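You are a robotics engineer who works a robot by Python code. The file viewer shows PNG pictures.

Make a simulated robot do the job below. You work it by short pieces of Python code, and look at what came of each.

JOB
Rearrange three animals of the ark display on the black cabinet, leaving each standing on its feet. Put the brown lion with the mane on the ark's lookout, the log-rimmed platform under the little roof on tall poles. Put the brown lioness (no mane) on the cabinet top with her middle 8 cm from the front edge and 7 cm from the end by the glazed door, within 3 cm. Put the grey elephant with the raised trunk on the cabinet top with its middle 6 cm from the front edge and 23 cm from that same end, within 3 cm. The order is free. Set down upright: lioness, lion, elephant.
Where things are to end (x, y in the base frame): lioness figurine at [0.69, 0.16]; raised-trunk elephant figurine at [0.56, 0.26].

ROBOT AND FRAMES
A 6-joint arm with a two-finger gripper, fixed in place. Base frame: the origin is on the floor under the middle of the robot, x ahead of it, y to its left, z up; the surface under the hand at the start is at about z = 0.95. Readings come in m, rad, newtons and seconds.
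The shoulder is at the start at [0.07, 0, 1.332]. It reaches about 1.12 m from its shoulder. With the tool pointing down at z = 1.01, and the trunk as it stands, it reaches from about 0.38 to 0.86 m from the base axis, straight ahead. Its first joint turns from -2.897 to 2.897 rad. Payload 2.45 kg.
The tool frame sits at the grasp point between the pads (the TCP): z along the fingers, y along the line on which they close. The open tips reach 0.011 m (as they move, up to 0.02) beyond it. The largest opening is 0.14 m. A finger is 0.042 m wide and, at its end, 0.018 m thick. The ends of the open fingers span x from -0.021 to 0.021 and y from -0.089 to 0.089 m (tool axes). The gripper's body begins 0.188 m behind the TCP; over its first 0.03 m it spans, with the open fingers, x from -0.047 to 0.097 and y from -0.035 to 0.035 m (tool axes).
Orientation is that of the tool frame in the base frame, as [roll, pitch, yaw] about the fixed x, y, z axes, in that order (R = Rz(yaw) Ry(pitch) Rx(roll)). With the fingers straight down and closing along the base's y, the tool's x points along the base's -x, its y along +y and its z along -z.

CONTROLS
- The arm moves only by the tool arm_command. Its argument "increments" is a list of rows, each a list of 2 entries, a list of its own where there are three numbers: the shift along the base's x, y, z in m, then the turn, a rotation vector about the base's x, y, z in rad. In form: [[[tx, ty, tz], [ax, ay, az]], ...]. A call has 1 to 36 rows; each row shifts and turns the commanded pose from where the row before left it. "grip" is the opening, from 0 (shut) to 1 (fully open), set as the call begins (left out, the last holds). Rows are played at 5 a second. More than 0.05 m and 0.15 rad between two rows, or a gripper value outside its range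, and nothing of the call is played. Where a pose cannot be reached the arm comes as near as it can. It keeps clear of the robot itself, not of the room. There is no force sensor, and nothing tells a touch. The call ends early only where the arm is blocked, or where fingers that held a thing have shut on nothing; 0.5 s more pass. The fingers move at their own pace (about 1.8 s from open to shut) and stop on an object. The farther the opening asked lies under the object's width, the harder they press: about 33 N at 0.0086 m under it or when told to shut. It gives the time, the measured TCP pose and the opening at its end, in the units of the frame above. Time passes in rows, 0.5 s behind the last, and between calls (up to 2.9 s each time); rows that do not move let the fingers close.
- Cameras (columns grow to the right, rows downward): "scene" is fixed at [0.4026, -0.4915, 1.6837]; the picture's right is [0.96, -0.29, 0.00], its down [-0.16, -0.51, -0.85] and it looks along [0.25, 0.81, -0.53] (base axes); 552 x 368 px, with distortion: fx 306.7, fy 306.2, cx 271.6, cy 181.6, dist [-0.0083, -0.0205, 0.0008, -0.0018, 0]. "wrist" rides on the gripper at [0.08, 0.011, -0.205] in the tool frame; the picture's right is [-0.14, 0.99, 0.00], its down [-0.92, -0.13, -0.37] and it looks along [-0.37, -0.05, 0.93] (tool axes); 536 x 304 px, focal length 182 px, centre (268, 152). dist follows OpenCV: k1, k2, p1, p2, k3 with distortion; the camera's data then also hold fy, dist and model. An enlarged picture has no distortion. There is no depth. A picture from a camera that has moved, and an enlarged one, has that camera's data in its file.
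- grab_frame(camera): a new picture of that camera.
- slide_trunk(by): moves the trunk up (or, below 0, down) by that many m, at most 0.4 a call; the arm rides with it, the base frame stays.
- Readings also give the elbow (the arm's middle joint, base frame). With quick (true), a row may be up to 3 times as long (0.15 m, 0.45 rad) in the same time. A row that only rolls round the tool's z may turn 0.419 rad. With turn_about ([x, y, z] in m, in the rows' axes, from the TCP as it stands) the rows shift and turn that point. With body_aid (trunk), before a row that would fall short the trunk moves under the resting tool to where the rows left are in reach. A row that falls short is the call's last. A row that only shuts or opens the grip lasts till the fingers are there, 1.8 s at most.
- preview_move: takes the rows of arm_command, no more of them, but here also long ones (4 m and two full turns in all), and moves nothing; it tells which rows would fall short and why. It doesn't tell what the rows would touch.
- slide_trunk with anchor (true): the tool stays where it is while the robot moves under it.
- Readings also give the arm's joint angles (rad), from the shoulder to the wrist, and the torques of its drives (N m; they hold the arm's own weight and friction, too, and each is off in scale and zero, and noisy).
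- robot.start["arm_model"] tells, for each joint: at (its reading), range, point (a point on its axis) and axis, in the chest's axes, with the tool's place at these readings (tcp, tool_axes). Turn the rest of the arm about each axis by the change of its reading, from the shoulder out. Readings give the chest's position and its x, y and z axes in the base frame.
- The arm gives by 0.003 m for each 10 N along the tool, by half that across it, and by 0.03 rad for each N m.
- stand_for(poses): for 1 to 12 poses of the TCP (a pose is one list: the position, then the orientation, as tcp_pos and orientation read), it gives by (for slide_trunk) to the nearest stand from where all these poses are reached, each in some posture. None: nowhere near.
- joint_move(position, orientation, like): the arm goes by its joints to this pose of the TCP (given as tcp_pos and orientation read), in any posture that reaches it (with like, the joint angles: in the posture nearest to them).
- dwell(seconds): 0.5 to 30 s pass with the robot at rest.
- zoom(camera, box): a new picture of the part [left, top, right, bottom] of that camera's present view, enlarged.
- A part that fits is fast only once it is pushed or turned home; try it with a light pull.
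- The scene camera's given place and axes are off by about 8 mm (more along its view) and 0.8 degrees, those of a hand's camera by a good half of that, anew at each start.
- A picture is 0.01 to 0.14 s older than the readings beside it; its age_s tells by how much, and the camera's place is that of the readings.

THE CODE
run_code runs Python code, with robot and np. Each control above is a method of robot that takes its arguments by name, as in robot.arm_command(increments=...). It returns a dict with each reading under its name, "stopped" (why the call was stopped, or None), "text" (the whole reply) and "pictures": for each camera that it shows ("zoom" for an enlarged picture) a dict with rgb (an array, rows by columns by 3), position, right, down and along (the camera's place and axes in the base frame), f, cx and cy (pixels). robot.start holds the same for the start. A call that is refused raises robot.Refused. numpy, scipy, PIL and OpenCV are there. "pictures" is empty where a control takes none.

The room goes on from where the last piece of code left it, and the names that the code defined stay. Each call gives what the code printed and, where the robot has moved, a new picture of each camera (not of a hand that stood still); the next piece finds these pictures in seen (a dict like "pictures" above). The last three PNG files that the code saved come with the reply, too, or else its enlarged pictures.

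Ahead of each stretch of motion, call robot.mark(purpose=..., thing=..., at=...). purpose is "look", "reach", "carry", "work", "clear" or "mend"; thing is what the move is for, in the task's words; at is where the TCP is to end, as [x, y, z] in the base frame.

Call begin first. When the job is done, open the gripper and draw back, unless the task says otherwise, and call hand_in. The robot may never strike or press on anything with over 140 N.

Request:
begin()

```text
The code runs in /workdir/runs/start0.
clock: 0.0
tcp_pos: [0.3976, 0.3526, 1.4451]
orientation: [3.14, 0.001, -3.14]
grip_width: 0.1401
joint angles: [-0.822, 0.138, 0.0, 1.47, 0.0, 1.536, 0.822]
joint torques: [-0.57, -13.35, -1.5, -7.61, -0.04, 0.06, 0.02]
elbow: [0.134, 0.0715, 1.7391]
trunk travel left (down, up): [-0.142, 0.088]
chest position: [0.0397, 0.0001, 1.3323]
chest axes: [[1.0, 0.0, 0.0], [0.0, 1.0, 0.0], [0.0, 0.0, 1.0]]
at 0 s; pictures: scene, wrist
```

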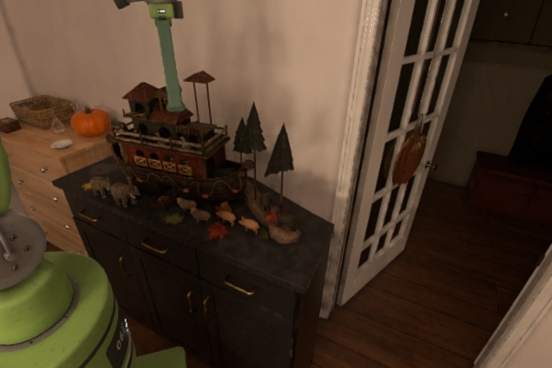

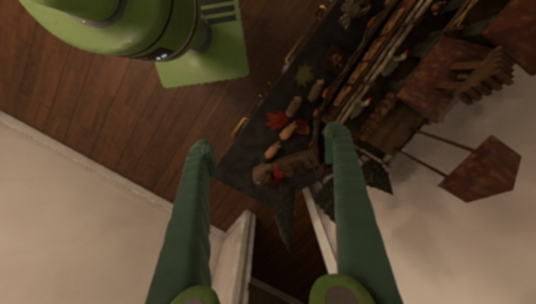

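```python
print(robot.start.keys())
print(robot.start['arm_model'])
for k,v in robot.start['pictures'].items():
    print(k,{a:b for a,b in v.items() if a!='rgb'})
z1=robot.zoom(camera='scene',box=[40,50,340,300])
z2=robot.zoom(camera='scene',box=[165,180,285,260])
z3=robot.zoom(camera='scene',box=[70,150,170,220])
print(z1['text'])
print({a:b for a,b in z1['pictures']['zoom'].items() if a!='rgb'}, z1['pictures']['zoom']['rgb'].shape)
```

```text
dict_keys(['stopped', 'text', 'clock', 'tcp_pos', 'orientation', 'grip_width', 'joint angles', 'joint torques', 'elbow', 'trunk travel left (down, up)', 'chest position', 'chest axes', 'pictures', 'arm_model'])
{'at': [-0.82153, 0.13701, 0.0, 1.46939, 0.0, 1.53502, 0.82153], 'range': [[-2.86234, 2.86234], [-1.46608, 2.05949], [0.0, 0.0], [0.03491, 2.56563], [-2.86234, 2.86234], [-2.00713, 2.00713], [-3.00197, 3.00197]], 'point': [[0.03, 0.0, -0.175], [0.03, 0.0, 0.0], [0.0416, 0.0125, 0.1236], [0.0957, 0.0707, 0.4066], [0.1804, 0.1616, 0.4423], [0.3581, 0.3527, 0.433], [0.3581, 0.3527, 0.363]], 'axis': [[0.0, 0.0, -1.0], [-0.7322, 0.6811, 0.0], [0.0, 0.0, 0.0], [-0.7322, 0.6811, 0.0], [0.6807, 0.7317, -0.0356], [-0.7322, 0.6811, -0.0001], [0.0001, 0.0, -1.0]], 'slides': [False, False, False, False, False, False, False], 'tcp': [0.3581, 0.3527, 0.113], 'tool_axes': [[-1.0, 0.0001, -0.0001], [0.0001, 1.0, 0.0], [0.0001, 0.0, -1.0]]}
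scene {'position': array([ 0.4026, -0.4915,  1.6837]), 'right': array([ 0.9556, -0.2948,  0.    ]), 'down': array([-0.1574, -0.5101, -0.8456]), 'along': array([ 0.2493,  0.808 , -0.5338]), 'f': 306.7, 'cx': 271.6, 'cy': 181.6, 'fy': 306.2, 'dist': array([-0.0083, -0.0205,  0.0008, -0.0018,  0.    ]), 'model': 'radial', 'age_s': 0.107}
wrist {'position': array([0.3181, 0.3644, 1.6479]), 'right': array([ 1.374e-01,  9.905e-01, -8.000e-04]), 'down': array([ 0.9209, -0.1274,  0.3683]), 'along': array([ 0.3647, -0.0513, -0.9298]), 'f': 181.6, 'cx': 268.0, 'cy': 152.0, 'age_s': 0.111}
1.46 times; it has an f, cx and cy of its own
{'position': array([ 0.4026, -0.4915,  1.6837]), 'right': array([ 0.9556, -0.2948,  0.    ]), 'down': array([-0.1574, -0.5101, -0.8456]), 'along': array([ 0.2493,  0.808 , -0.5338]), 'f': 449.0, 'cx': 397.6, 'cy': 196.4, 'age_s': 0.107} (372, 552, 3)
at 0 s; pictures: 002_zoom.png, 003_zoom.png, 004_zoom.png
```

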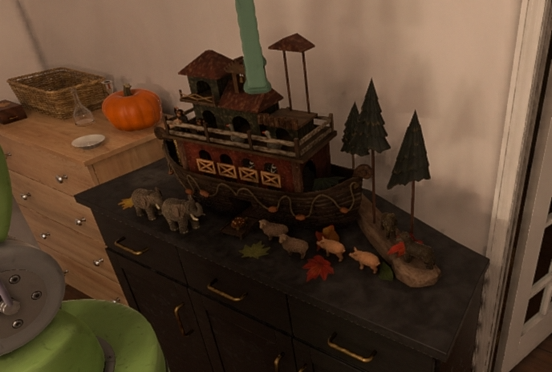

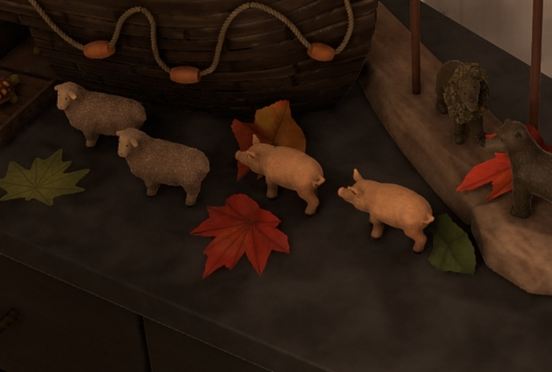

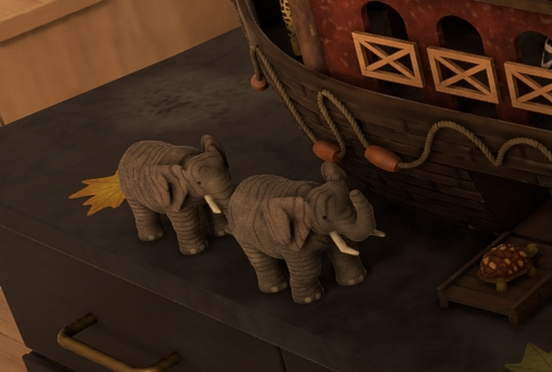

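```python
from PIL import Image, ImageDraw
import cv2
from scipy.spatial.transform import Rotation as Rot
def br(rgb,g=0.55):
    return (255*(rgb/255.)**g).astype(np.uint8)
def save(p,name,s=2,g=0.55,pts=None,grid=True,lines=None):
    im=Image.fromarray(br(p['rgb'],g)); im=im.resize((int(im.width*s),int(im.height*s)),Image.BICUBIC)
    d=ImageDraw.Draw(im)
    if grid:
        for x in range(0,p['rgb'].shape[1],50):
            d.line([((x+.5)*s,0),((x+.5)*s,8)],fill=(0,255,255)); d.text((x*s+3,8),str(x),fill=(0,255,255))
        for y in range(0,p['rgb'].shape[0],50):
            d.line([(0,(y+.5)*s),(8,(y+.5)*s)],fill=(0,255,255)); d.text((10,y*s-4),str(y),fill=(0,255,255))
        for x in range(50,p['rgb'].shape[1],50):
            for y in range(50,p['rgb'].shape[0],50):
                d.ellipse([(x+.5)*s-1,(y+.5)*s-1,(x+.5)*s+1,(y+.5)*s+1],fill=(0,255,255))
    if pts is not None:
        for i,P in enumerate(pts):
            u,v=proj(p,P); u=(u+.5)*s; v=(v+.5)*s
            d.ellipse([u-3,v-3,u+3,v+3],outline=(255,255,0)); d.text((u+4,v),str(i),fill=(255,255,0))
    if lines is not None:
        for L in lines:
            d.line([tuple((proj(p,P)+.5)*s) for P in L],fill=(0,255,0))
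    im.save(name)
def ray(p,u,v):
    x=(u-p['cx'])/p['f']; y=(v-p['cy'])/p.get('fy',p['f'])
    if 'dist' in p:
        x,y=cv2.undistortPoints(np.array([[[x,y]]],float),np.eye(3),np.array(p['dist']))[0,0]
    d=p['along']+x*p['right']+y*p['down']
    return np.array(p['position']),d/np.linalg.norm(d)
def onz(p,u,v,z):
    o,d=ray(p,u,v); return o+d*(z-o[2])/d[2]
def proj(p,P):
    q=np.array(P)-p['position']; z=q@p['along']
    return np.array([p['cx']+p['f']*(q@p['right'])/z,p['cy']+p.get('fy',p['f'])*(q@p['down'])/z])
def tri(*obs):
    A=np.zeros((3,3));b=np.zeros(3);rs=[]
    for p,u,v in obs:
        o,d=ray(p,u,v);M=np.eye(3)-np.outer(d,d);A+=M;b+=M@o;rs.append((o,M))
    X=np.linalg.solve(A,b)
    return X,[round(float(np.linalg.norm(M@(X-o))),4) for o,M in rs]
def Z(cam,box):
    return robot.zoom(camera=cam,box=box)['pictures']['zoom']
np.set_printoptions(precision=4,suppress=True)
S0=robot.start['pictures']['scene'];W0=robot.start['pictures']['wrist']
sA=Z('scene',[230,185,320,245]);save(sA,'a.png')
sB=Z('scene',[140,60,275,150]);save(sB,'b.png')
wA=Z('wrist',[370,60,536,210]);save(wA,'c.png')
```

```text
at 0 s; pictures: a.png, b.png, c.png
```

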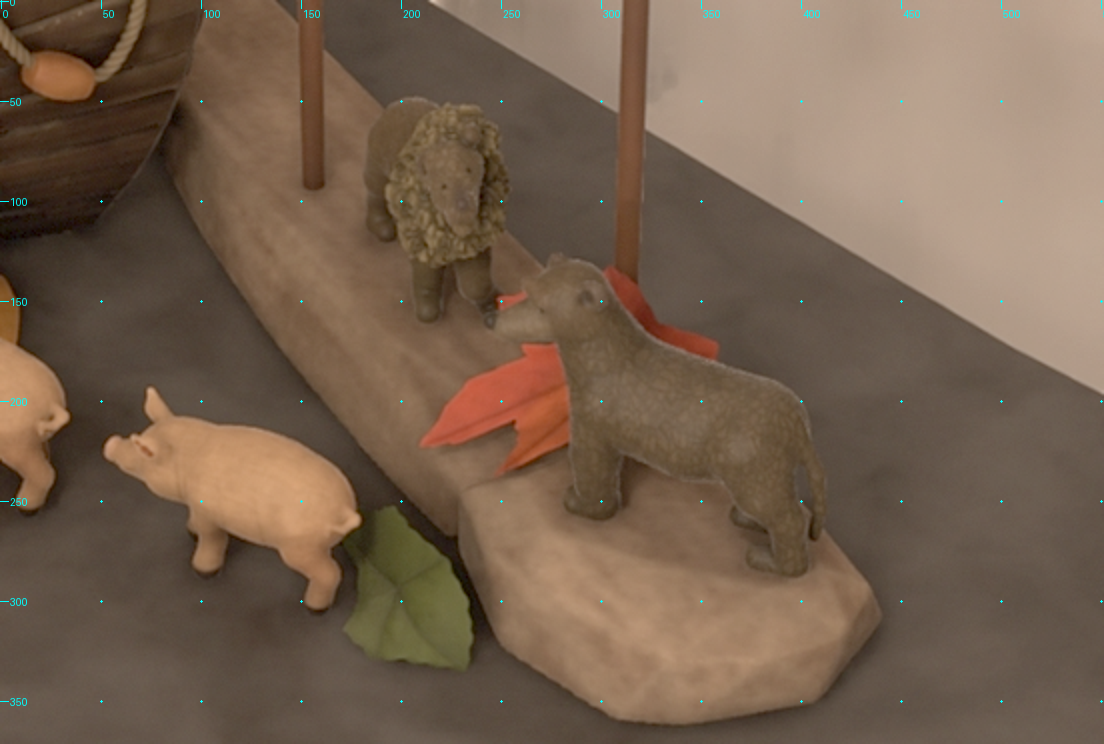

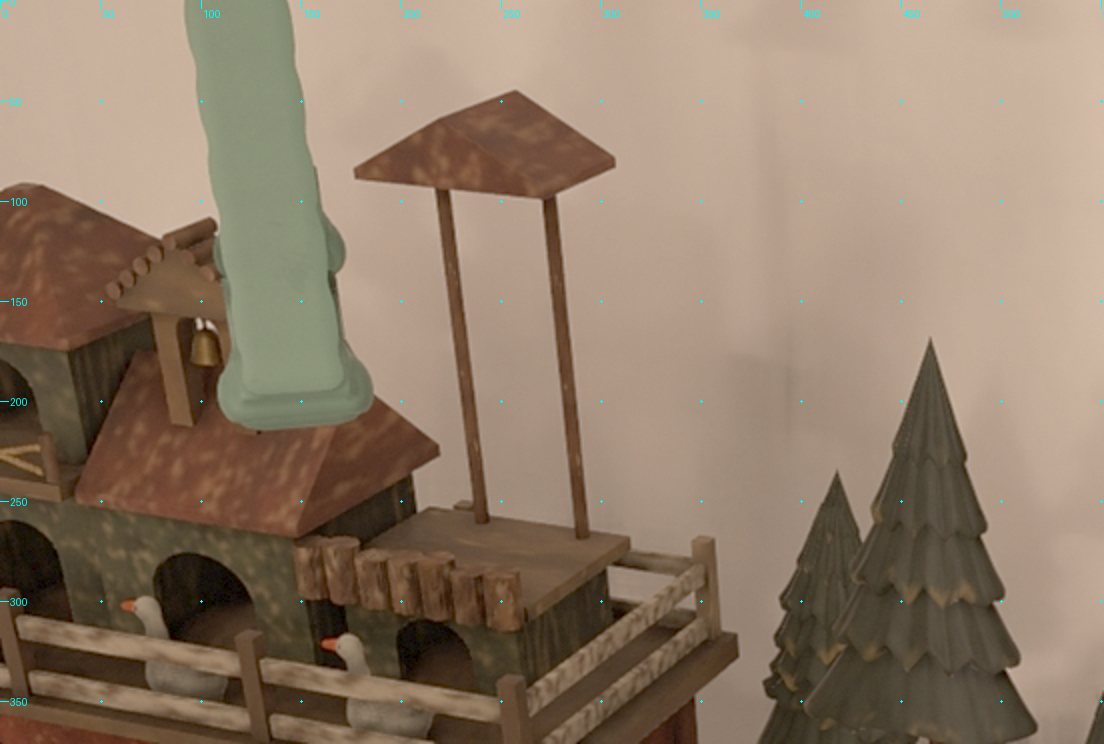

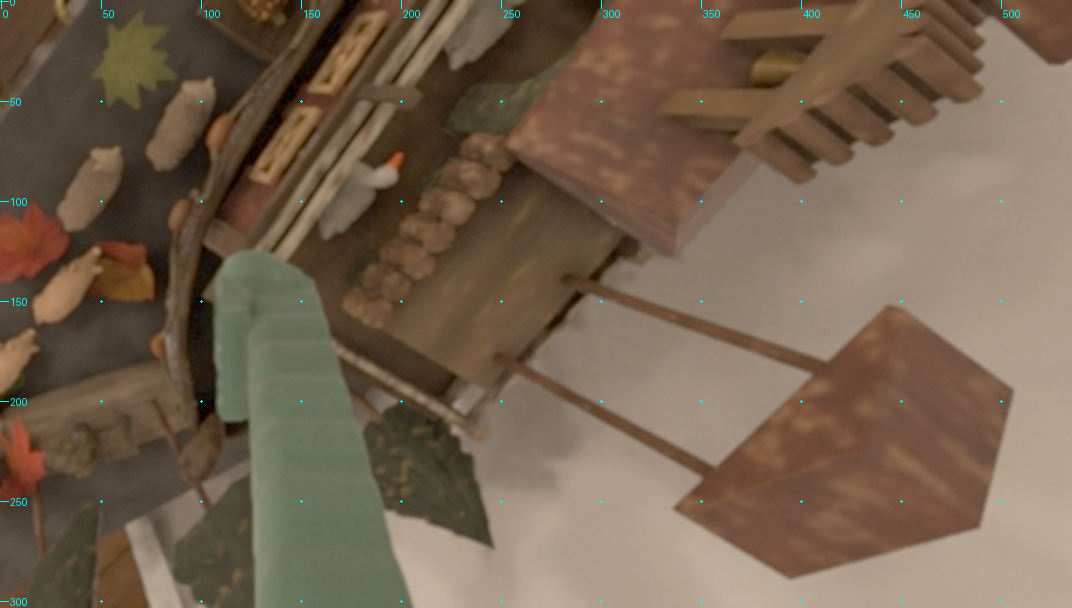

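```python
wB=Z('wrist',[240,135,330,195]);save(wB,'a.png')
wC=Z('wrist',[200,70,400,260]);save(wC,'b.png')
wD=Z('wrist',[300,0,400,56]);save(wD,'c.png')
```

```text
at 0 s; pictures: a.png, b.png, c.png
```

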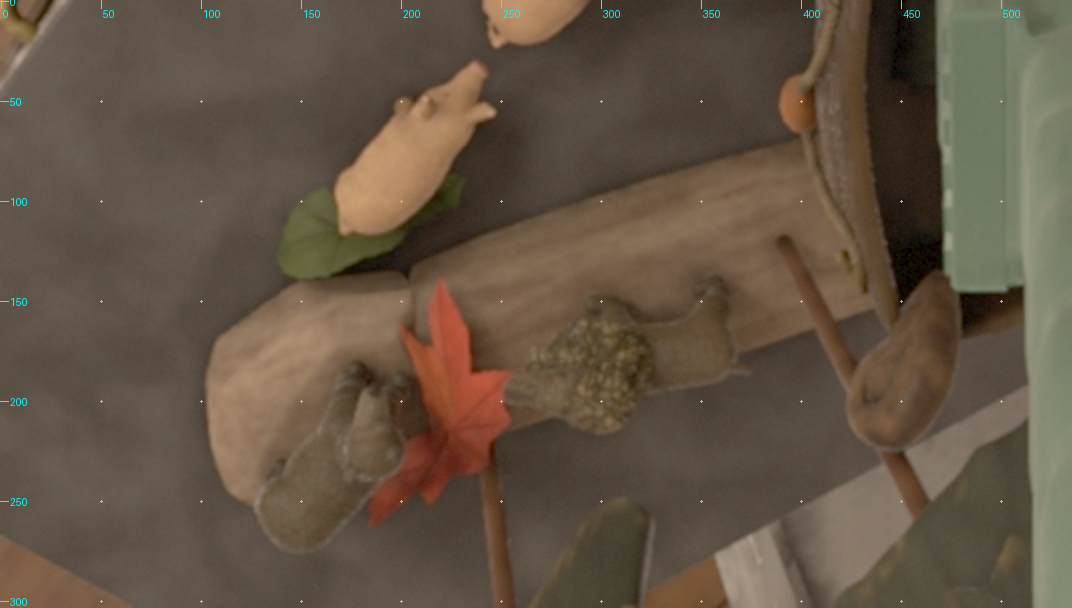

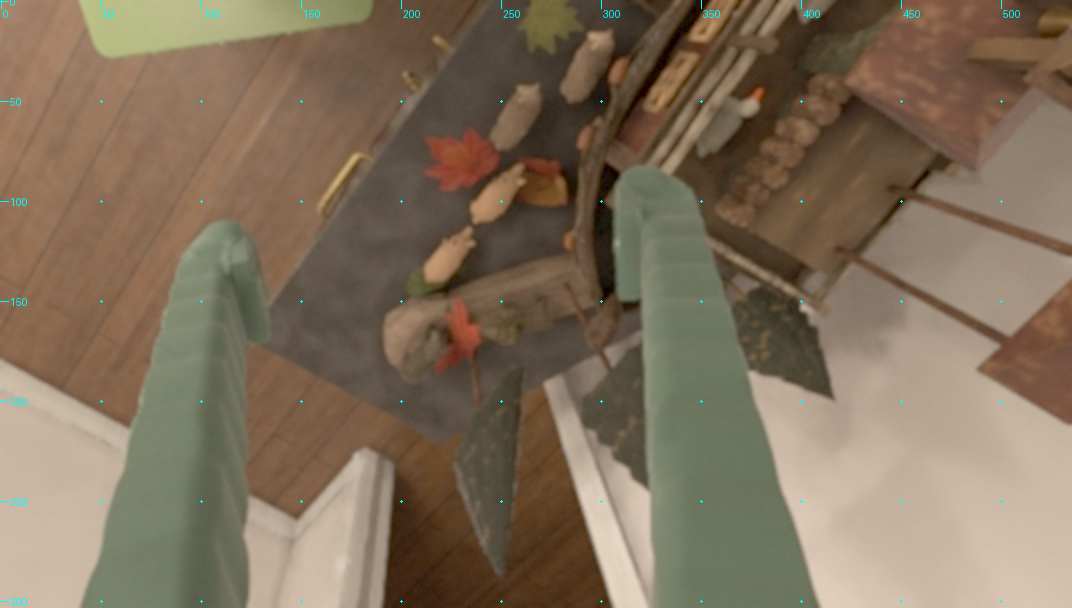

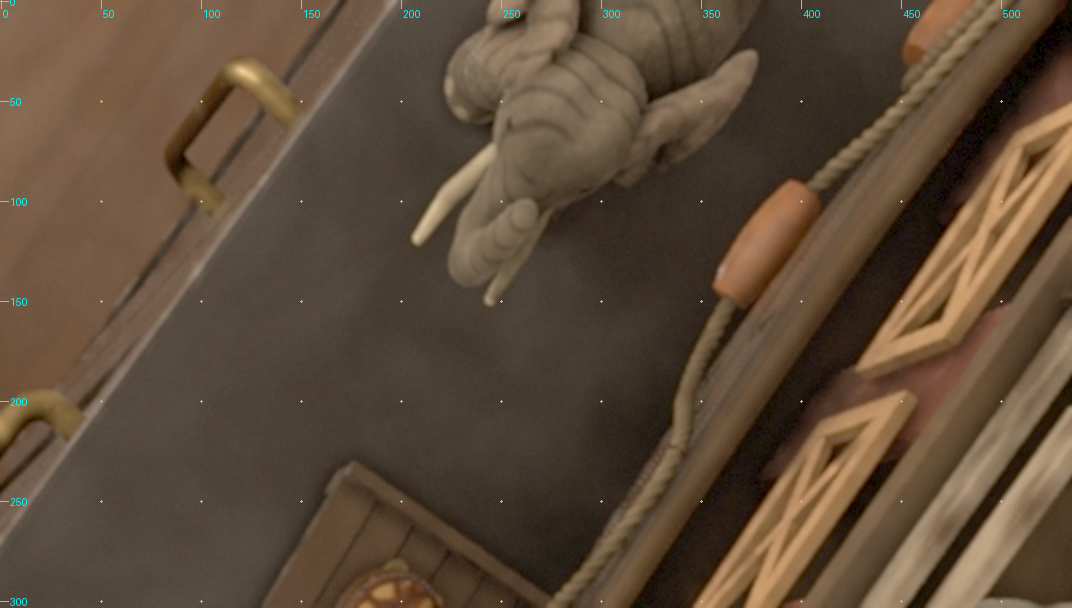

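```python
sC=Z('scene',[190,90,350,310]);save(sC,'a.png',s=2.5)
sD=Z('scene',[80,160,170,220]);save(sD,'b.png')
sE=z1['pictures']['zoom'];save(sE,'c.png',s=2.5)
```

```text
at 0 s; pictures: a.png, b.png, c.png
```

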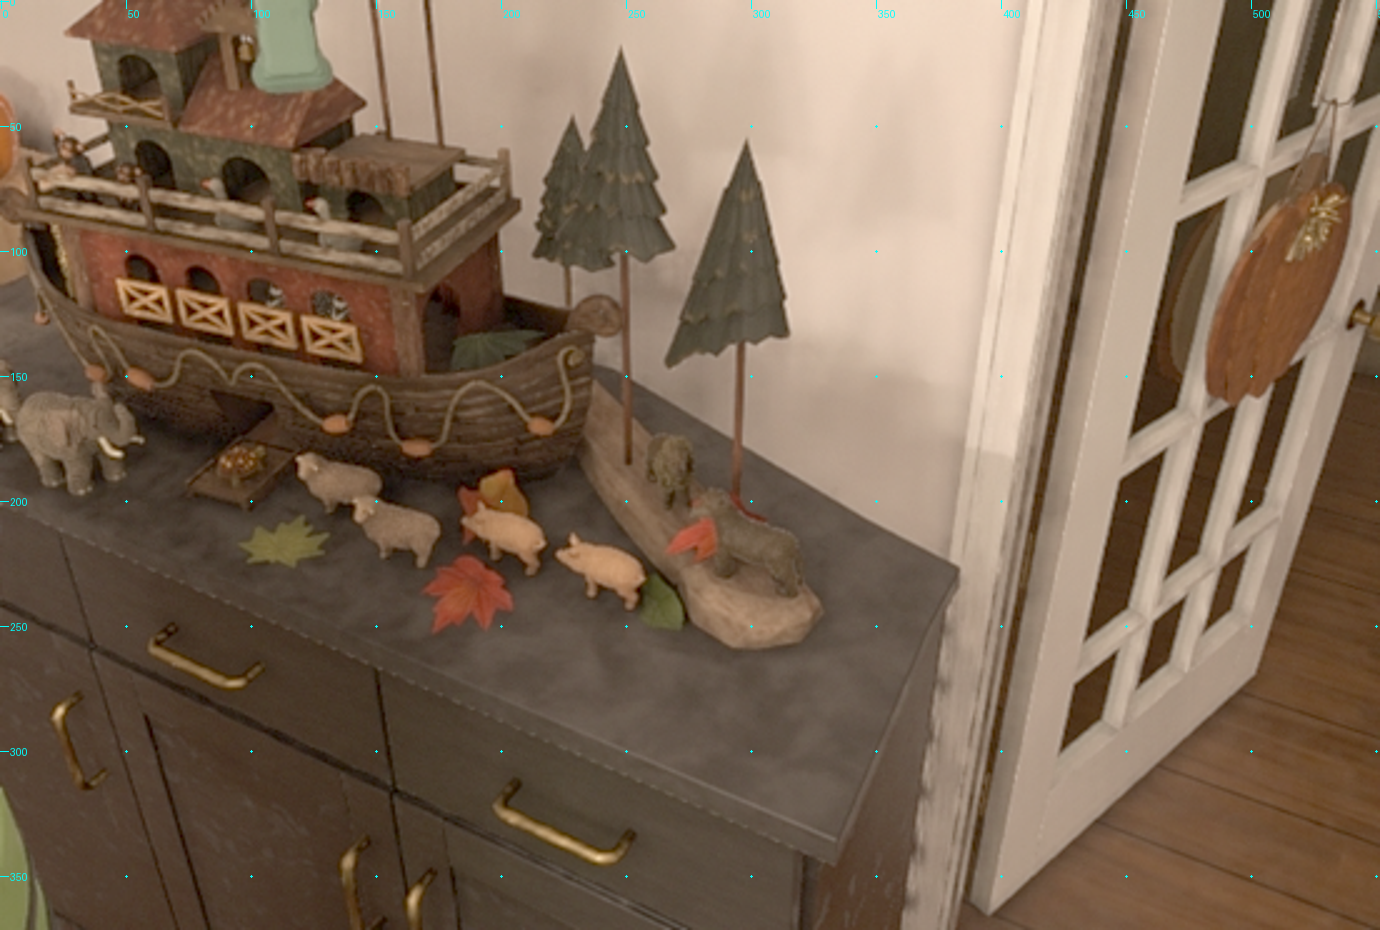

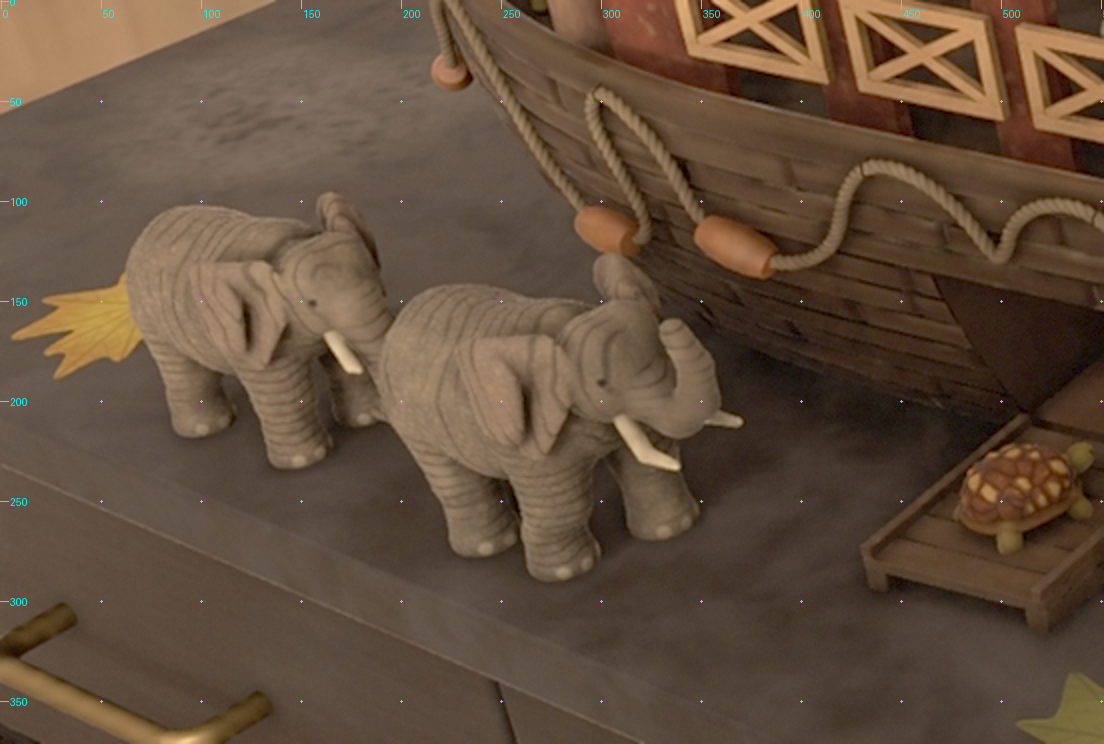

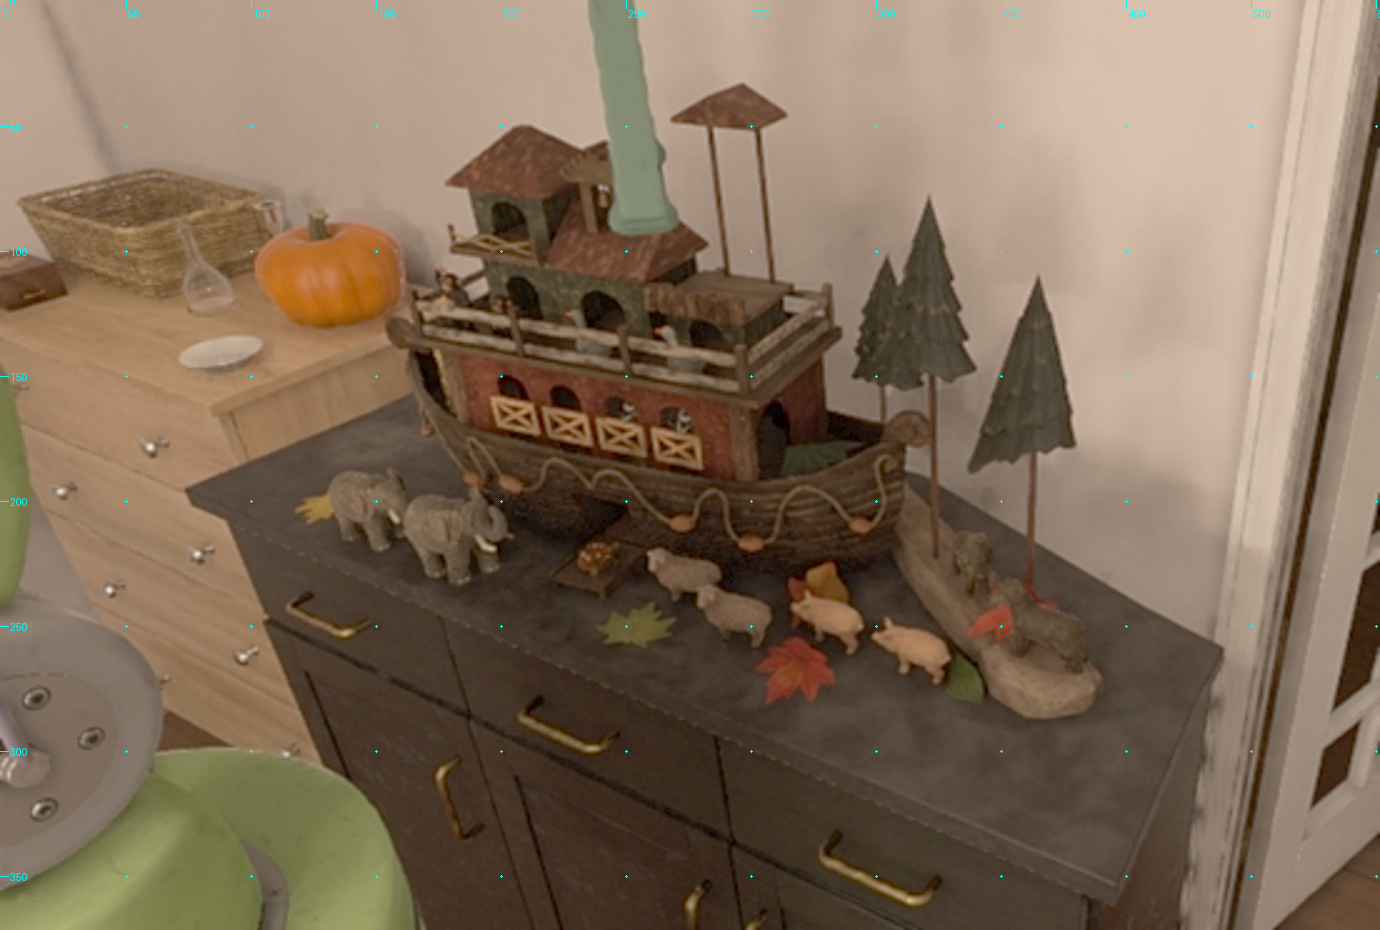

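```python
def D(p,u,v,s=2): return (p,u/s-.5,v/s-.5)
C={
'pigsnout':[D(sA,110,448),D(wB,478,66)],
'pigtail':[D(sA,357,519),D(wB,344,232)],
'polebase':[D(sA,314,186),D(wB,785,240)],
'leaf1':[D(sA,420,446),D(wB,441,279)],
'leaf2':[D(sA,498,474),D(wB,401,324)],
'lionnose':[D(sA,466,203),D(wB,508,385)],
'lionessnose':[D(sA,490,318),D(wB,374,391)],
'lp1':[D(sB,482,521),D(wA,568,279)],
'lp2':[D(sB,582,537),D(wA,499,358)],
'roofFL':[D(sB,355,172),D(wA,890,306)],
'roofFR':[D(sB,545,193),D(wA,675,510)],
'roofBR':[D(sB,615,158),D(wA,790,577)],
'tree3tip':[D(sC,745,140,2.5),D(wC,501,578)],
'tree1tip':[D(sB,837,470),D(wA,493,548)],
'tuskR':[D(sD,680,466),D(wD,417,242)],
'tuskL':[D(sD,742,423),D(wD,490,303)],
'trunk':[D(sD,671,325),D(wD,524,212)],
'ramp':[D(sD,864,547),D(wD,352,462)],
'cabBR':[D(sC,958,570,2.5),D(wC,440,443)],
'hroofFR':[D(sB,298,533),D(wA,507,146)],
'hroofBR':[D(sB,439,449),D(wA,675,255)],
'beak':[D(sB,322,645),D(wA,401,153)],
}
for k,v in C.items(): print(k,*tri(*v))
for n,(u,v) in {'FR':(1116,885),'BR':(1222,651),'FL':(188,489)}.items(): print(n,onz(*D(sE,u,v,2.5),0.95))
```

```text
pigsnout [0.5466 0.3765 0.963 ] [0.0014, 0.0014]
pigtail [0.6063 0.3152 0.9706] [0.0013, 0.0013]
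polebase [0.6391 0.4919 0.9603] [0.0011, 0.0011]
leaf1 [0.6356 0.3509 0.9625] [0.0016, 0.0016]
leaf2 [0.654  0.3321 0.9622] [0.0015, 0.0015]
lionnose [0.6542 0.3723 1.0312] [0.0014, 0.0014]
lionessnose [0.6482 0.3214 1.0291] [0.001, 0.001]
lp1 [0.4656 0.6762 1.2396] [0.0005, 0.0005]
lp2 [0.509  0.643  1.2392] [0.0008, 0.0008]
roofFL [0.4297 0.6553 1.4097] [0.0008, 0.0008]
roofFR [0.5042 0.6022 1.4078] [0.0012, 0.0012]
roofBR [0.5415 0.6527 1.4081] [0.0008, 0.0008]
tree3tip [0.7025 0.3614 1.3295] [0.0008, 0.0008]
tree1tip [0.6316 0.6418 1.2583] [0.0006, 0.0006]
tuskR [0.1852 0.5978 0.9937] [0.0021, 0.0021]
tuskL [0.2027 0.6186 0.9932] [0.0021, 0.0021]
trunk [0.1917 0.6092 1.0391] [0.0019, 0.0019]
ramp [0.2329 0.5918 0.9555] [0.0016, 0.0016]
cabBR [0.8906 0.2925 0.9282] [0.001, 0.001]
hroofFR [0.3822 0.6158 1.2661] [0.0005, 0.0005]
hroofBR [0.4514 0.711  1.2646] [0.0, 0.0]
beak [0.3847 0.5855 1.2247] [0.0007, 0.0007]
FR [0.6653 0.0372 0.95  ]
BR [0.8743 0.2679 0.95  ]
FL [-0.2015  0.919   0.95  ]
at 0 s; pictures: none, as the robot has not moved
```

```python
sF=Z('scene',[90,0,230,120]);save(sF,'a.png')
wE=Z('wrist',[130,110,410,304]);save(wE,'b.png')
wF=Z('wrist',[185,115,360,190]);save(wF,'c.png')
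```

```text
at 0 s; pictures: a.png, b.png, c.png
```

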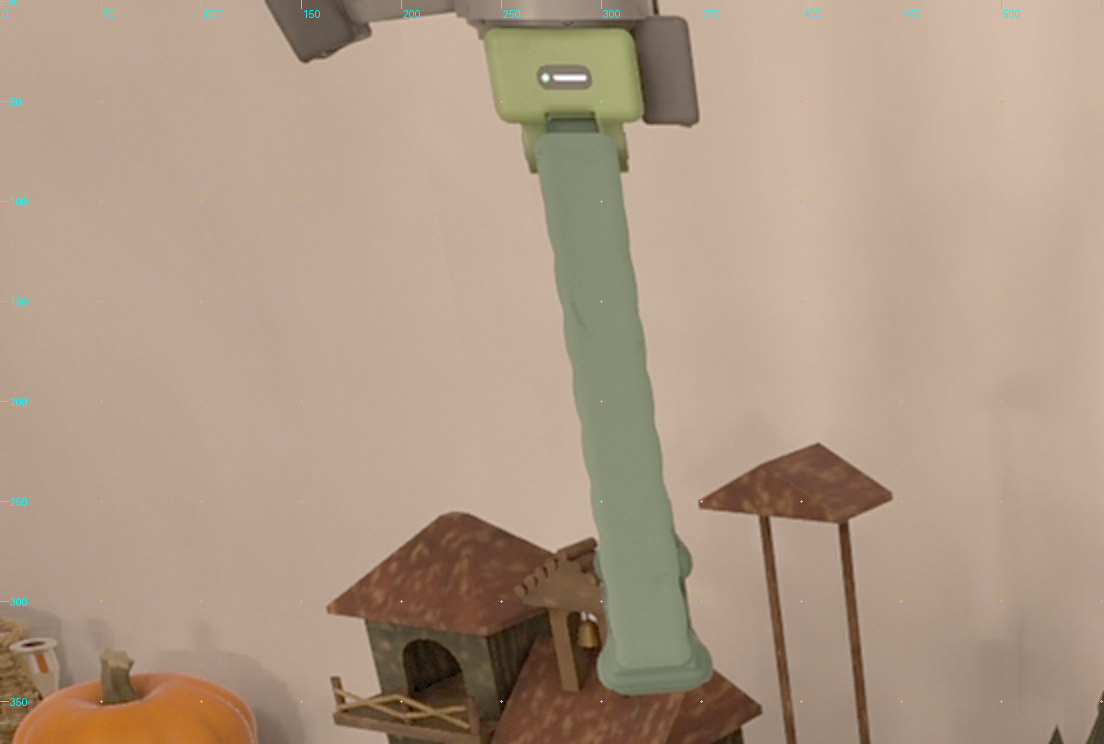

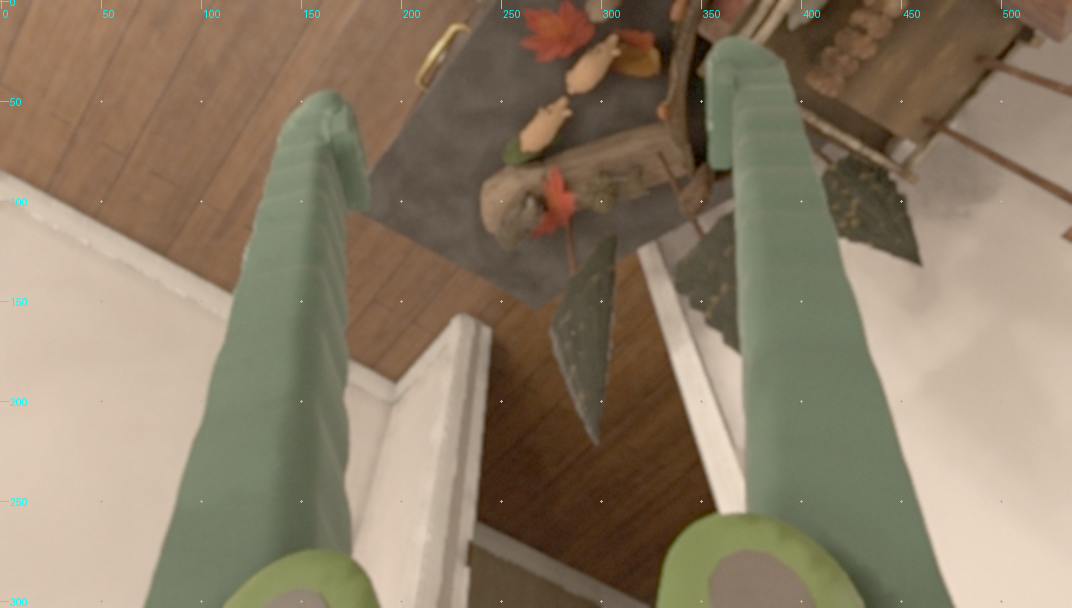

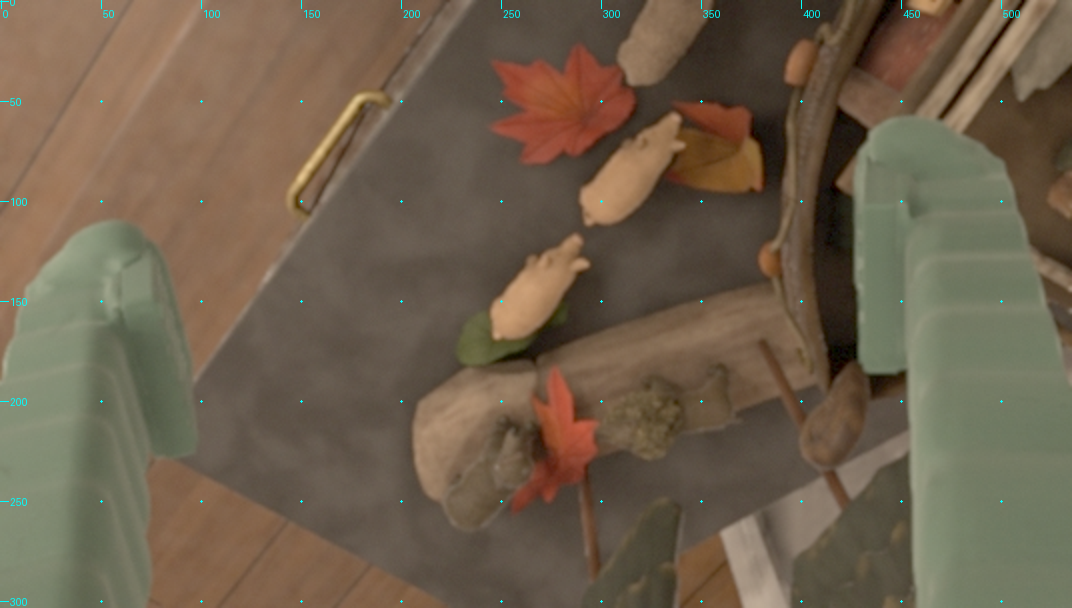

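```python
def onplane(p,u,v,P0,n):
    o,d=ray(p,u,v); return o+d*((np.array(P0)-o)@n)/(d@n)
print('t3 L',tri(D(sC,667,366,2.5),D(wB,622,500)))
print('t3 R',tri(D(sC,790,335,2.5),D(wC,455,465)), tri(D(sC,790,335,2.5),D(wC,470,500)))
print('t3 pole base',tri(D(sA,626,280),D(wB,487,445)))
print('bow knob',tri(D(sC,598,316,2.5),D(wB,895,400)))
n=np.array([0.25,0.97,0])
for nm,uv in {'t2tip':(621,46),'t2L':(578,268),'t2R':(676,247),'t2b':(625,260)}.items():
    print(nm,onplane(*D(sC,*uv,2.5),[0.639,0.492,0],n))
for nm,uv in {'t3b':(741,343),'t3R':(790,335),'t3L':(667,366)}.items():
    print(nm,onplane(*D(sC,*uv,2.5),[0.70,0.362,0],n))
print('lion FR foot',tri(D(sA,428,314),D(wB,598,306)))
print('lion RR foot',tri(D(sA,382,233),D(wB,712,287)))
print('lion FL foot',onz(*D(sA,484,303),0.963))
print('lion mane top',tri(D(sA,452,118),D(wB,595,395)))
print('lion rump',tri(D(sA,402,108),D(wB,708,360)))
print('lioness FL foot',tri(D(sA,585,505),D(wB,355,374)))
print('lioness RL foot',tri(D(sA,770,562),D(wB,280,468)))
print('lioness RR foot',onz(*D(sA,745,517),0.968))
print('lioness FR foot',onz(*D(wB,400,382),0.968))
print('lioness earL',tri(D(sA,588,292),D(wB,347,455)))
print('lioness earR',tri(D(sA,557,260),D(wB,392,457)))
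print('lioness rump',tri(D(sA,785,392),D(wB,295,530)))
for nm,uv in {'FR':(560,565),'FL':(662,522),'RR':(482,542),'oFR':(298,452),'oFL':(360,410),'oRR':(202,422)}.items(): print('el',nm,onz(*D(sD,*uv),0.935))
for nm,uv in {'BL':(430,508),'BR':(629,537),'FR':(524,604),'FL':(365,545)}.items(): print('plat',nm,onz(*D(sB,*uv),1.239))
for nm,uv in {'BL':(622,232),'BR':(487,386),'FR':(385,326)}.items(): print('platw',nm,onz(*D(wA,*uv),1.239))
print('log R',tri(D(sB,503,572),D(wA,370,308)),'log L',tri(D(sB,310,540),D(wA,488,150)))
```

```text
t3 L (array([0.6527, 0.4038, 1.1195]), [0.0, 0.0])
t3 R (array([0.7297, 0.3287, 1.1746]), [0.0038, 0.0038]) (array([0.7452, 0.3375, 1.1825]), [0.014, 0.014])
t3 pole base (array([0.6995, 0.3615, 0.9992]), [0.0031, 0.0031])
bow knob (array([0.6173, 0.4915, 1.1295]), [0.0037, 0.0037])
t2tip [0.6429 0.491  1.3671]
t2L [0.6008 0.5019 1.1718]
t2R [0.6837 0.4805 1.1901]
t2b [0.6406 0.4916 1.1786]
t3b [0.7032 0.3612 1.157 ]
t3R [0.7415 0.3513 1.1634]
t3L [0.6449 0.3762 1.1369]
lion FR foot (array([0.6565, 0.4135, 0.9617]), [0.0021, 0.0021])
lion RR foot (array([0.6547, 0.4608, 0.9605]), [0.0023, 0.0023])
lion FL foot [0.6722 0.4107 0.963 ]
lion mane top (array([0.6589, 0.404 , 1.0394]), [0.0018, 0.0018])
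lion rump (array([0.6587, 0.4494, 1.0159]), [0.0018, 0.0018])
lioness FL foot (array([0.6739, 0.3101, 0.9632]), [0.0015, 0.0015])
lioness RL foot (array([0.7164, 0.2719, 0.9615]), [0.0004, 0.0004])
lioness RR foot [0.7131 0.2852 0.968 ]
lioness FR foot [0.6793 0.3286 0.968 ]
lioness earL (array([0.6708, 0.3086, 1.0406]), [0.0017, 0.0017])
lioness earR (array([0.6695, 0.3253, 1.0424]), [0.0013, 0.0013])
lioness rump (array([0.7193, 0.2806, 1.0137]), [0.0031, 0.0031])
el FR [0.1298 0.6416 0.935 ]
el FL [0.1606 0.6576 0.935 ]
el RR [0.1035 0.6632 0.935 ]
el oFR [0.0365 0.7391 0.935 ]
el oFL [0.0537 0.7609 0.935 ]
el oRR [0.0014 0.7692 0.935 ]
plat BL [0.4429 0.7017 1.239 ]
plat BR [0.5294 0.636  1.239 ]
plat FR [0.4729 0.5706 1.239 ]
plat FL [0.4097 0.6625 1.239 ]
platw BL [0.4429 0.7024 1.239 ]
platw BR [0.5274 0.6385 1.239 ]
platw FR [0.4805 0.5755 1.239 ]
log R (array([0.4628, 0.5567, 1.2598]), [0.0021, 0.0021]) log L (array([0.385 , 0.608 , 1.2647]), [0.0014, 0.0014])
at 0 s; pictures: none, as the robot has not moved
```

```python
from scipy.spatial.transform import Slerp
from scipy.interpolate import CubicSpline, PchipInterpolator
def toolR(head,lean,roll=0):
    # head: heading of tool x (deg); lean>0: hand body leans toward tool +x ; roll>0: body leans toward tool +y
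    R0=Rot.from_euler('z',head,degrees=True)*Rot.from_euler('x',180,degrees=True)
    return R0*Rot.from_euler('x',roll,degrees=True)*Rot.from_euler('y',-lean,degrees=True)
state={'r':robot.start}
def cur():
    r=state['r']; return np.array(r['tcp_pos']),Rot.from_euler('xyz',r['orientation'])
def path(wps,v=0.04,w=0.13,start=None,blend=0.03,ease=True):
    p0,R0=start or cur()
    P=[p0]+[np.array(a,float) for a,b in wps]; Rs=[R0]+[b for a,b in wps]
    T=[0]
    vs=v if hasattr(v,'__len__') else [v]*len(wps)
    for i in range(len(wps)):
        T.append(T[-1]+max(np.linalg.norm(P[i+1]-P[i])/vs[i],(Rs[i+1]*Rs[i].inv()).magnitude()/w,0.3))
    T=np.array(T);P=np.array(P)
    sl=Slerp(T,Rot.concatenate(Rs))
    n=int(np.ceil(T[-1]+(1.0 if ease else 0)))
    wt=np.ones(n)
    if ease and n>2: wt[0]=.5;wt[-1]=.5
    t=np.clip(np.concatenate([[0],np.cumsum(wt)])/wt.sum()*T[-1],0,T[-1])
    f=lambda tt: np.array([np.interp(tt,T,P[:,k]) for k in range(3)]).T
    Q=f(t)
    if len(wps)>1:
        h=np.minimum(np.minimum(t,T[-1]-t),0.8)
        Q=(f(t-h)+f(t-h/2)+Q+f(t+h/2)+f(t+h))/5
    RR=sl(t)
    rows=[[(Q[i+1]-Q[i]).tolist(),(RR[i+1]*RR[i].inv()).as_rotvec().tolist()] for i in range(n)]
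    return rows,Q,RR
def go(wps,grip=None,**k):
    rows,Q,RR=path(wps,**k)
    kw={} if grip is None else {'grip':grip}
    r=robot.arm_command(increments=rows,**kw); state['r']=r
    print(len(rows),'rows',r['text']); return r
R1=toolR(-45,25); print(R1.as_matrix())
g1=np.array([0.702,0.295,1.01]); pre1=g1-0.10*R1.as_matrix()[:,2]; print(pre1)
wps=[([0.68,0.225,1.21],toolR(-52,23)),(pre1,R1)]
rows,Q,RR=path(wps)
print(len(rows),robot.preview_move(increments=rows)['text'])
p0,R0=cur()
pts=[p0+R0.apply(q) for q in [(0.021,-0.089,0.006),(-0.021,-0.089,0.006),(0.021,-0.07,0.011),(-0.021,-0.07,0.011),(0,0,-0.188),(-0.047,0,-0.188),(0.097,0,-0.21)]]
save(sF,'a.png',pts=pts)
pts=[p0+R0.apply(q) for q in [(0.021,-0.07,0.011),(-0.021,-0.07,0.011),(0.021,0.07,0.011),(-0.021,0.07,0.011),(-0.021,-0.06,-0.028),(-0.021,0.06,-0.028),(0.021,-0.06,-0.028),(0.021,0.06,-0.028)]]
save(wF,'b.png',pts=pts)
```

```text
[[ 0.6409 -0.7071 -0.2988]
 [-0.6409 -0.7071  0.2988]
 [-0.4226  0.     -0.9063]]
[0.7319 0.2651 1.1006]
22 every row is in reach
at 0 s; pictures: scene, wrist, a.png, b.png
```

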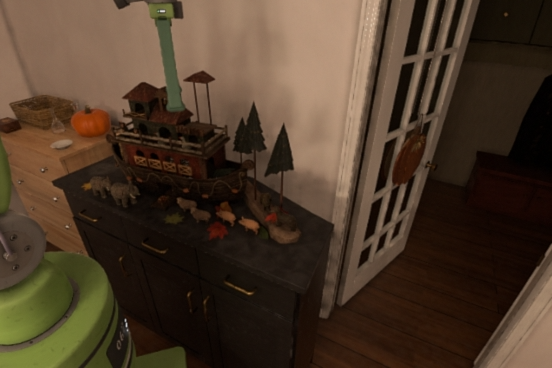

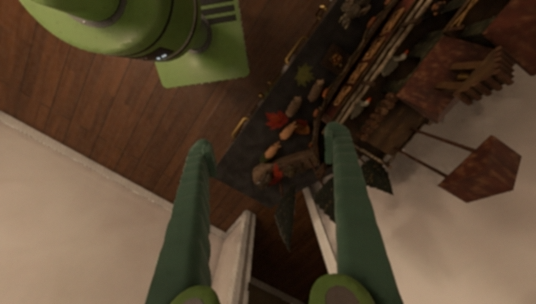

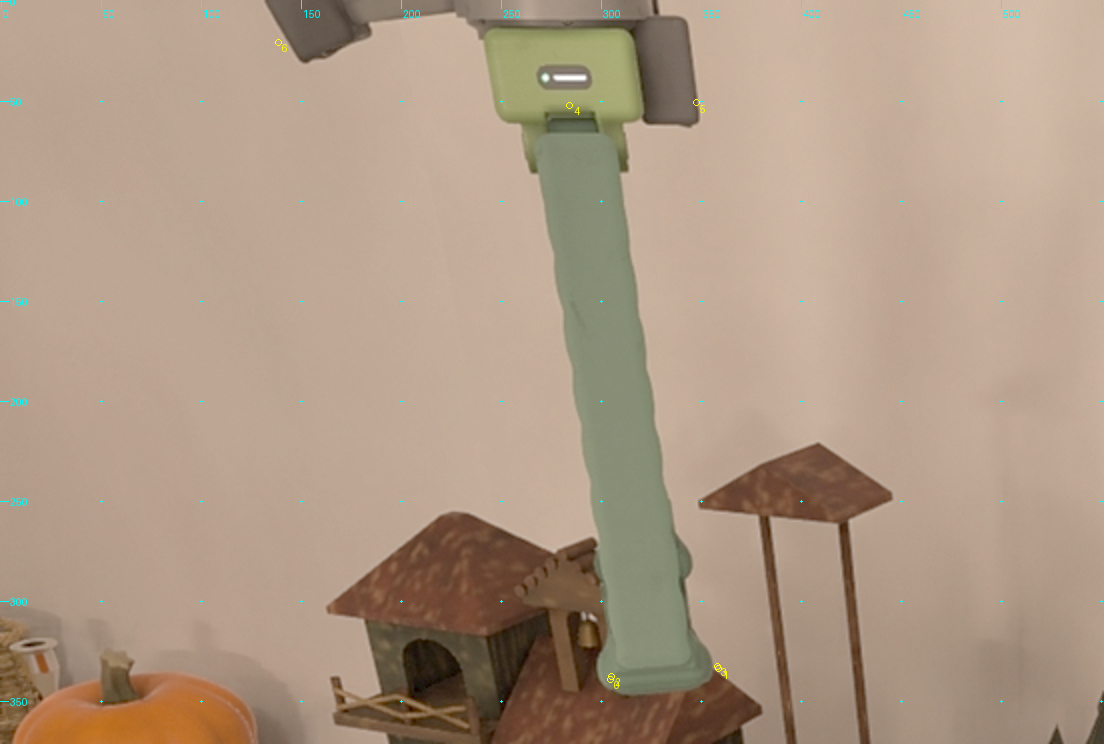

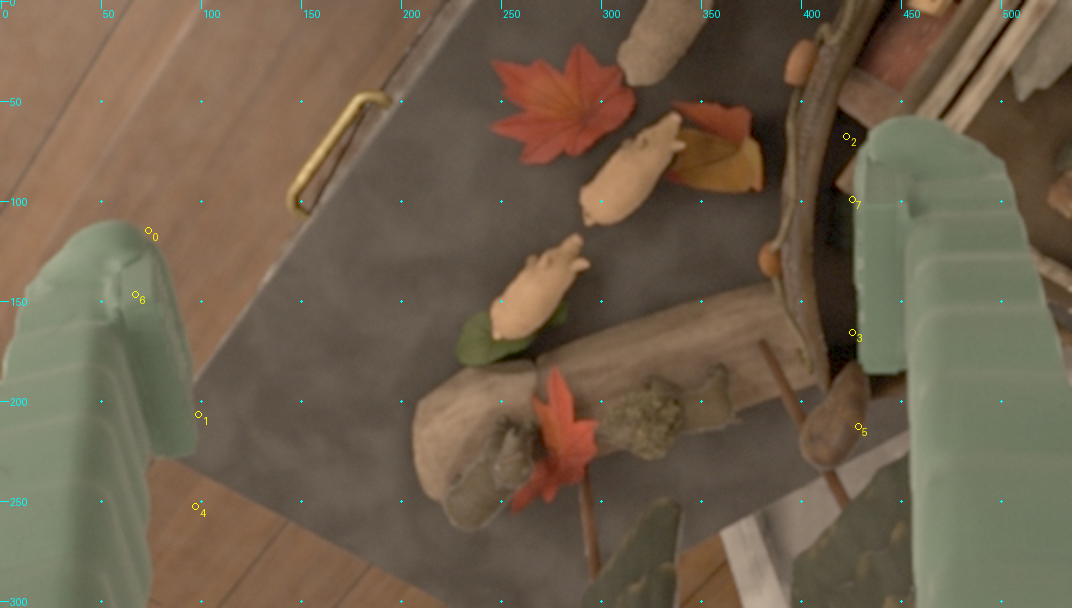

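```python
robot.mark(purpose='reach',thing='lioness figurine',at=g1.tolist())
r=go(wps,grip=0.42)
ST={0:robot.start,1:r}
w1=robot.grab_frame(camera='wrist')['pictures']['wrist'];save(w1,'a.png',pts=[tri(*C[k])[0] for k in ['pigsnout','pigtail','polebase','lionnose','lionessnose']])
s1=Z('scene',[230,100,380,260]);save(s1,'b.png')
```

```text
22 rows clock: 5.1
tcp_pos: [0.7326, 0.2667, 1.1001]
orientation: [-3.141, 0.436, -0.783]
grip_width: 0.0589
joint angles: [-0.223, 1.162, 0.0, 0.698, 0.365, 1.527, -2.196]
joint torques: [-0.43, -30.31, -1.52, -7.21, 0.51, 0.43, 0.09]
elbow: [0.4591, 0.0865, 1.4575]
joints allow a turn about the tool's z of: [5.061, -0.698]
trunk travel left (down, up): [-0.142, 0.088]
chest position: [0.0399, 0.0001, 1.3323]
chest axes: [[1.0, 0.0, -0.0001], [0.0, 1.0, 0.0], [0.0001, 0.0, 1.0]]
at 5 s; pictures: scene, wrist, a.png, b.png
```

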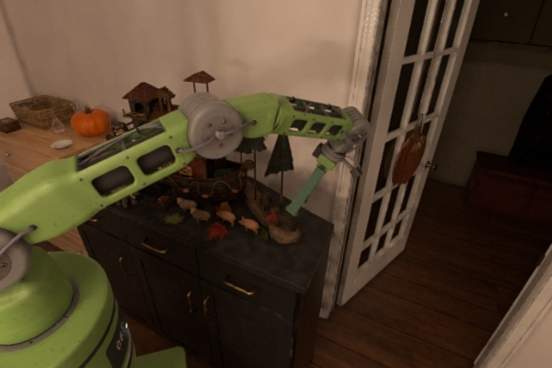

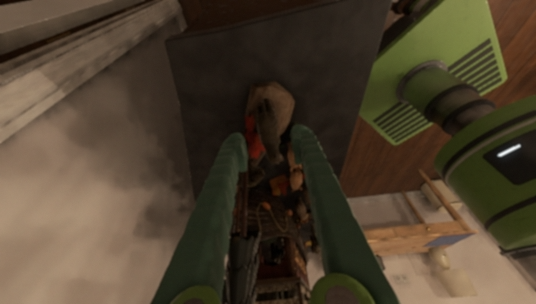

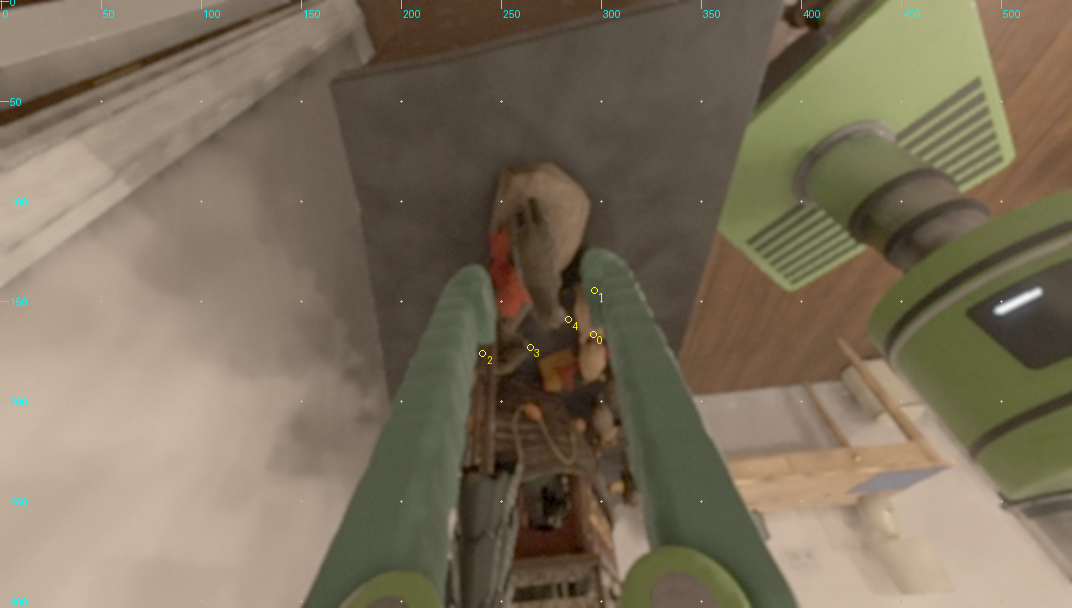

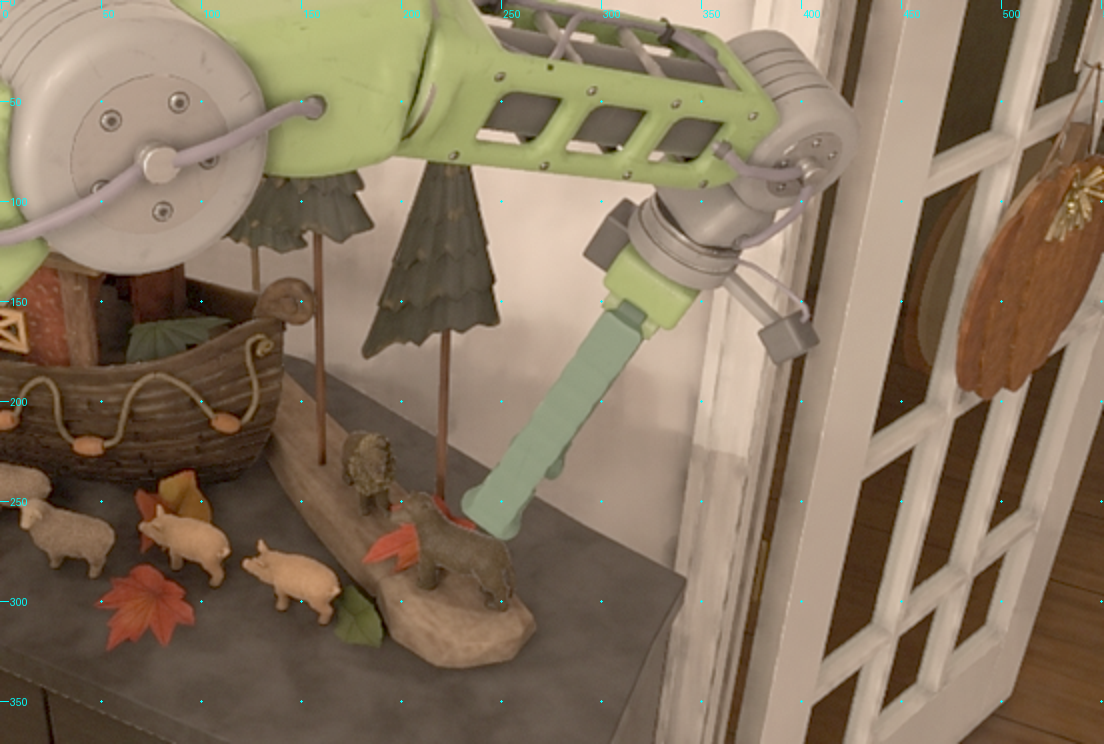

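```python
w1a=Z('wrist',[225,120,315,195]);save(w1a,'a.png')
w1b=Z('wrist',[215,75,325,170]);save(w1b,'b.png')
w1c=Z('wrist',[225,180,335,260]);save(w1c,'c.png')
s1a=Z('scene',[250,180,340,240])
w1d=Z('wrist',[130,15,220,65])
```

```text
at 5 s; pictures: a.png, b.png, c.png
```

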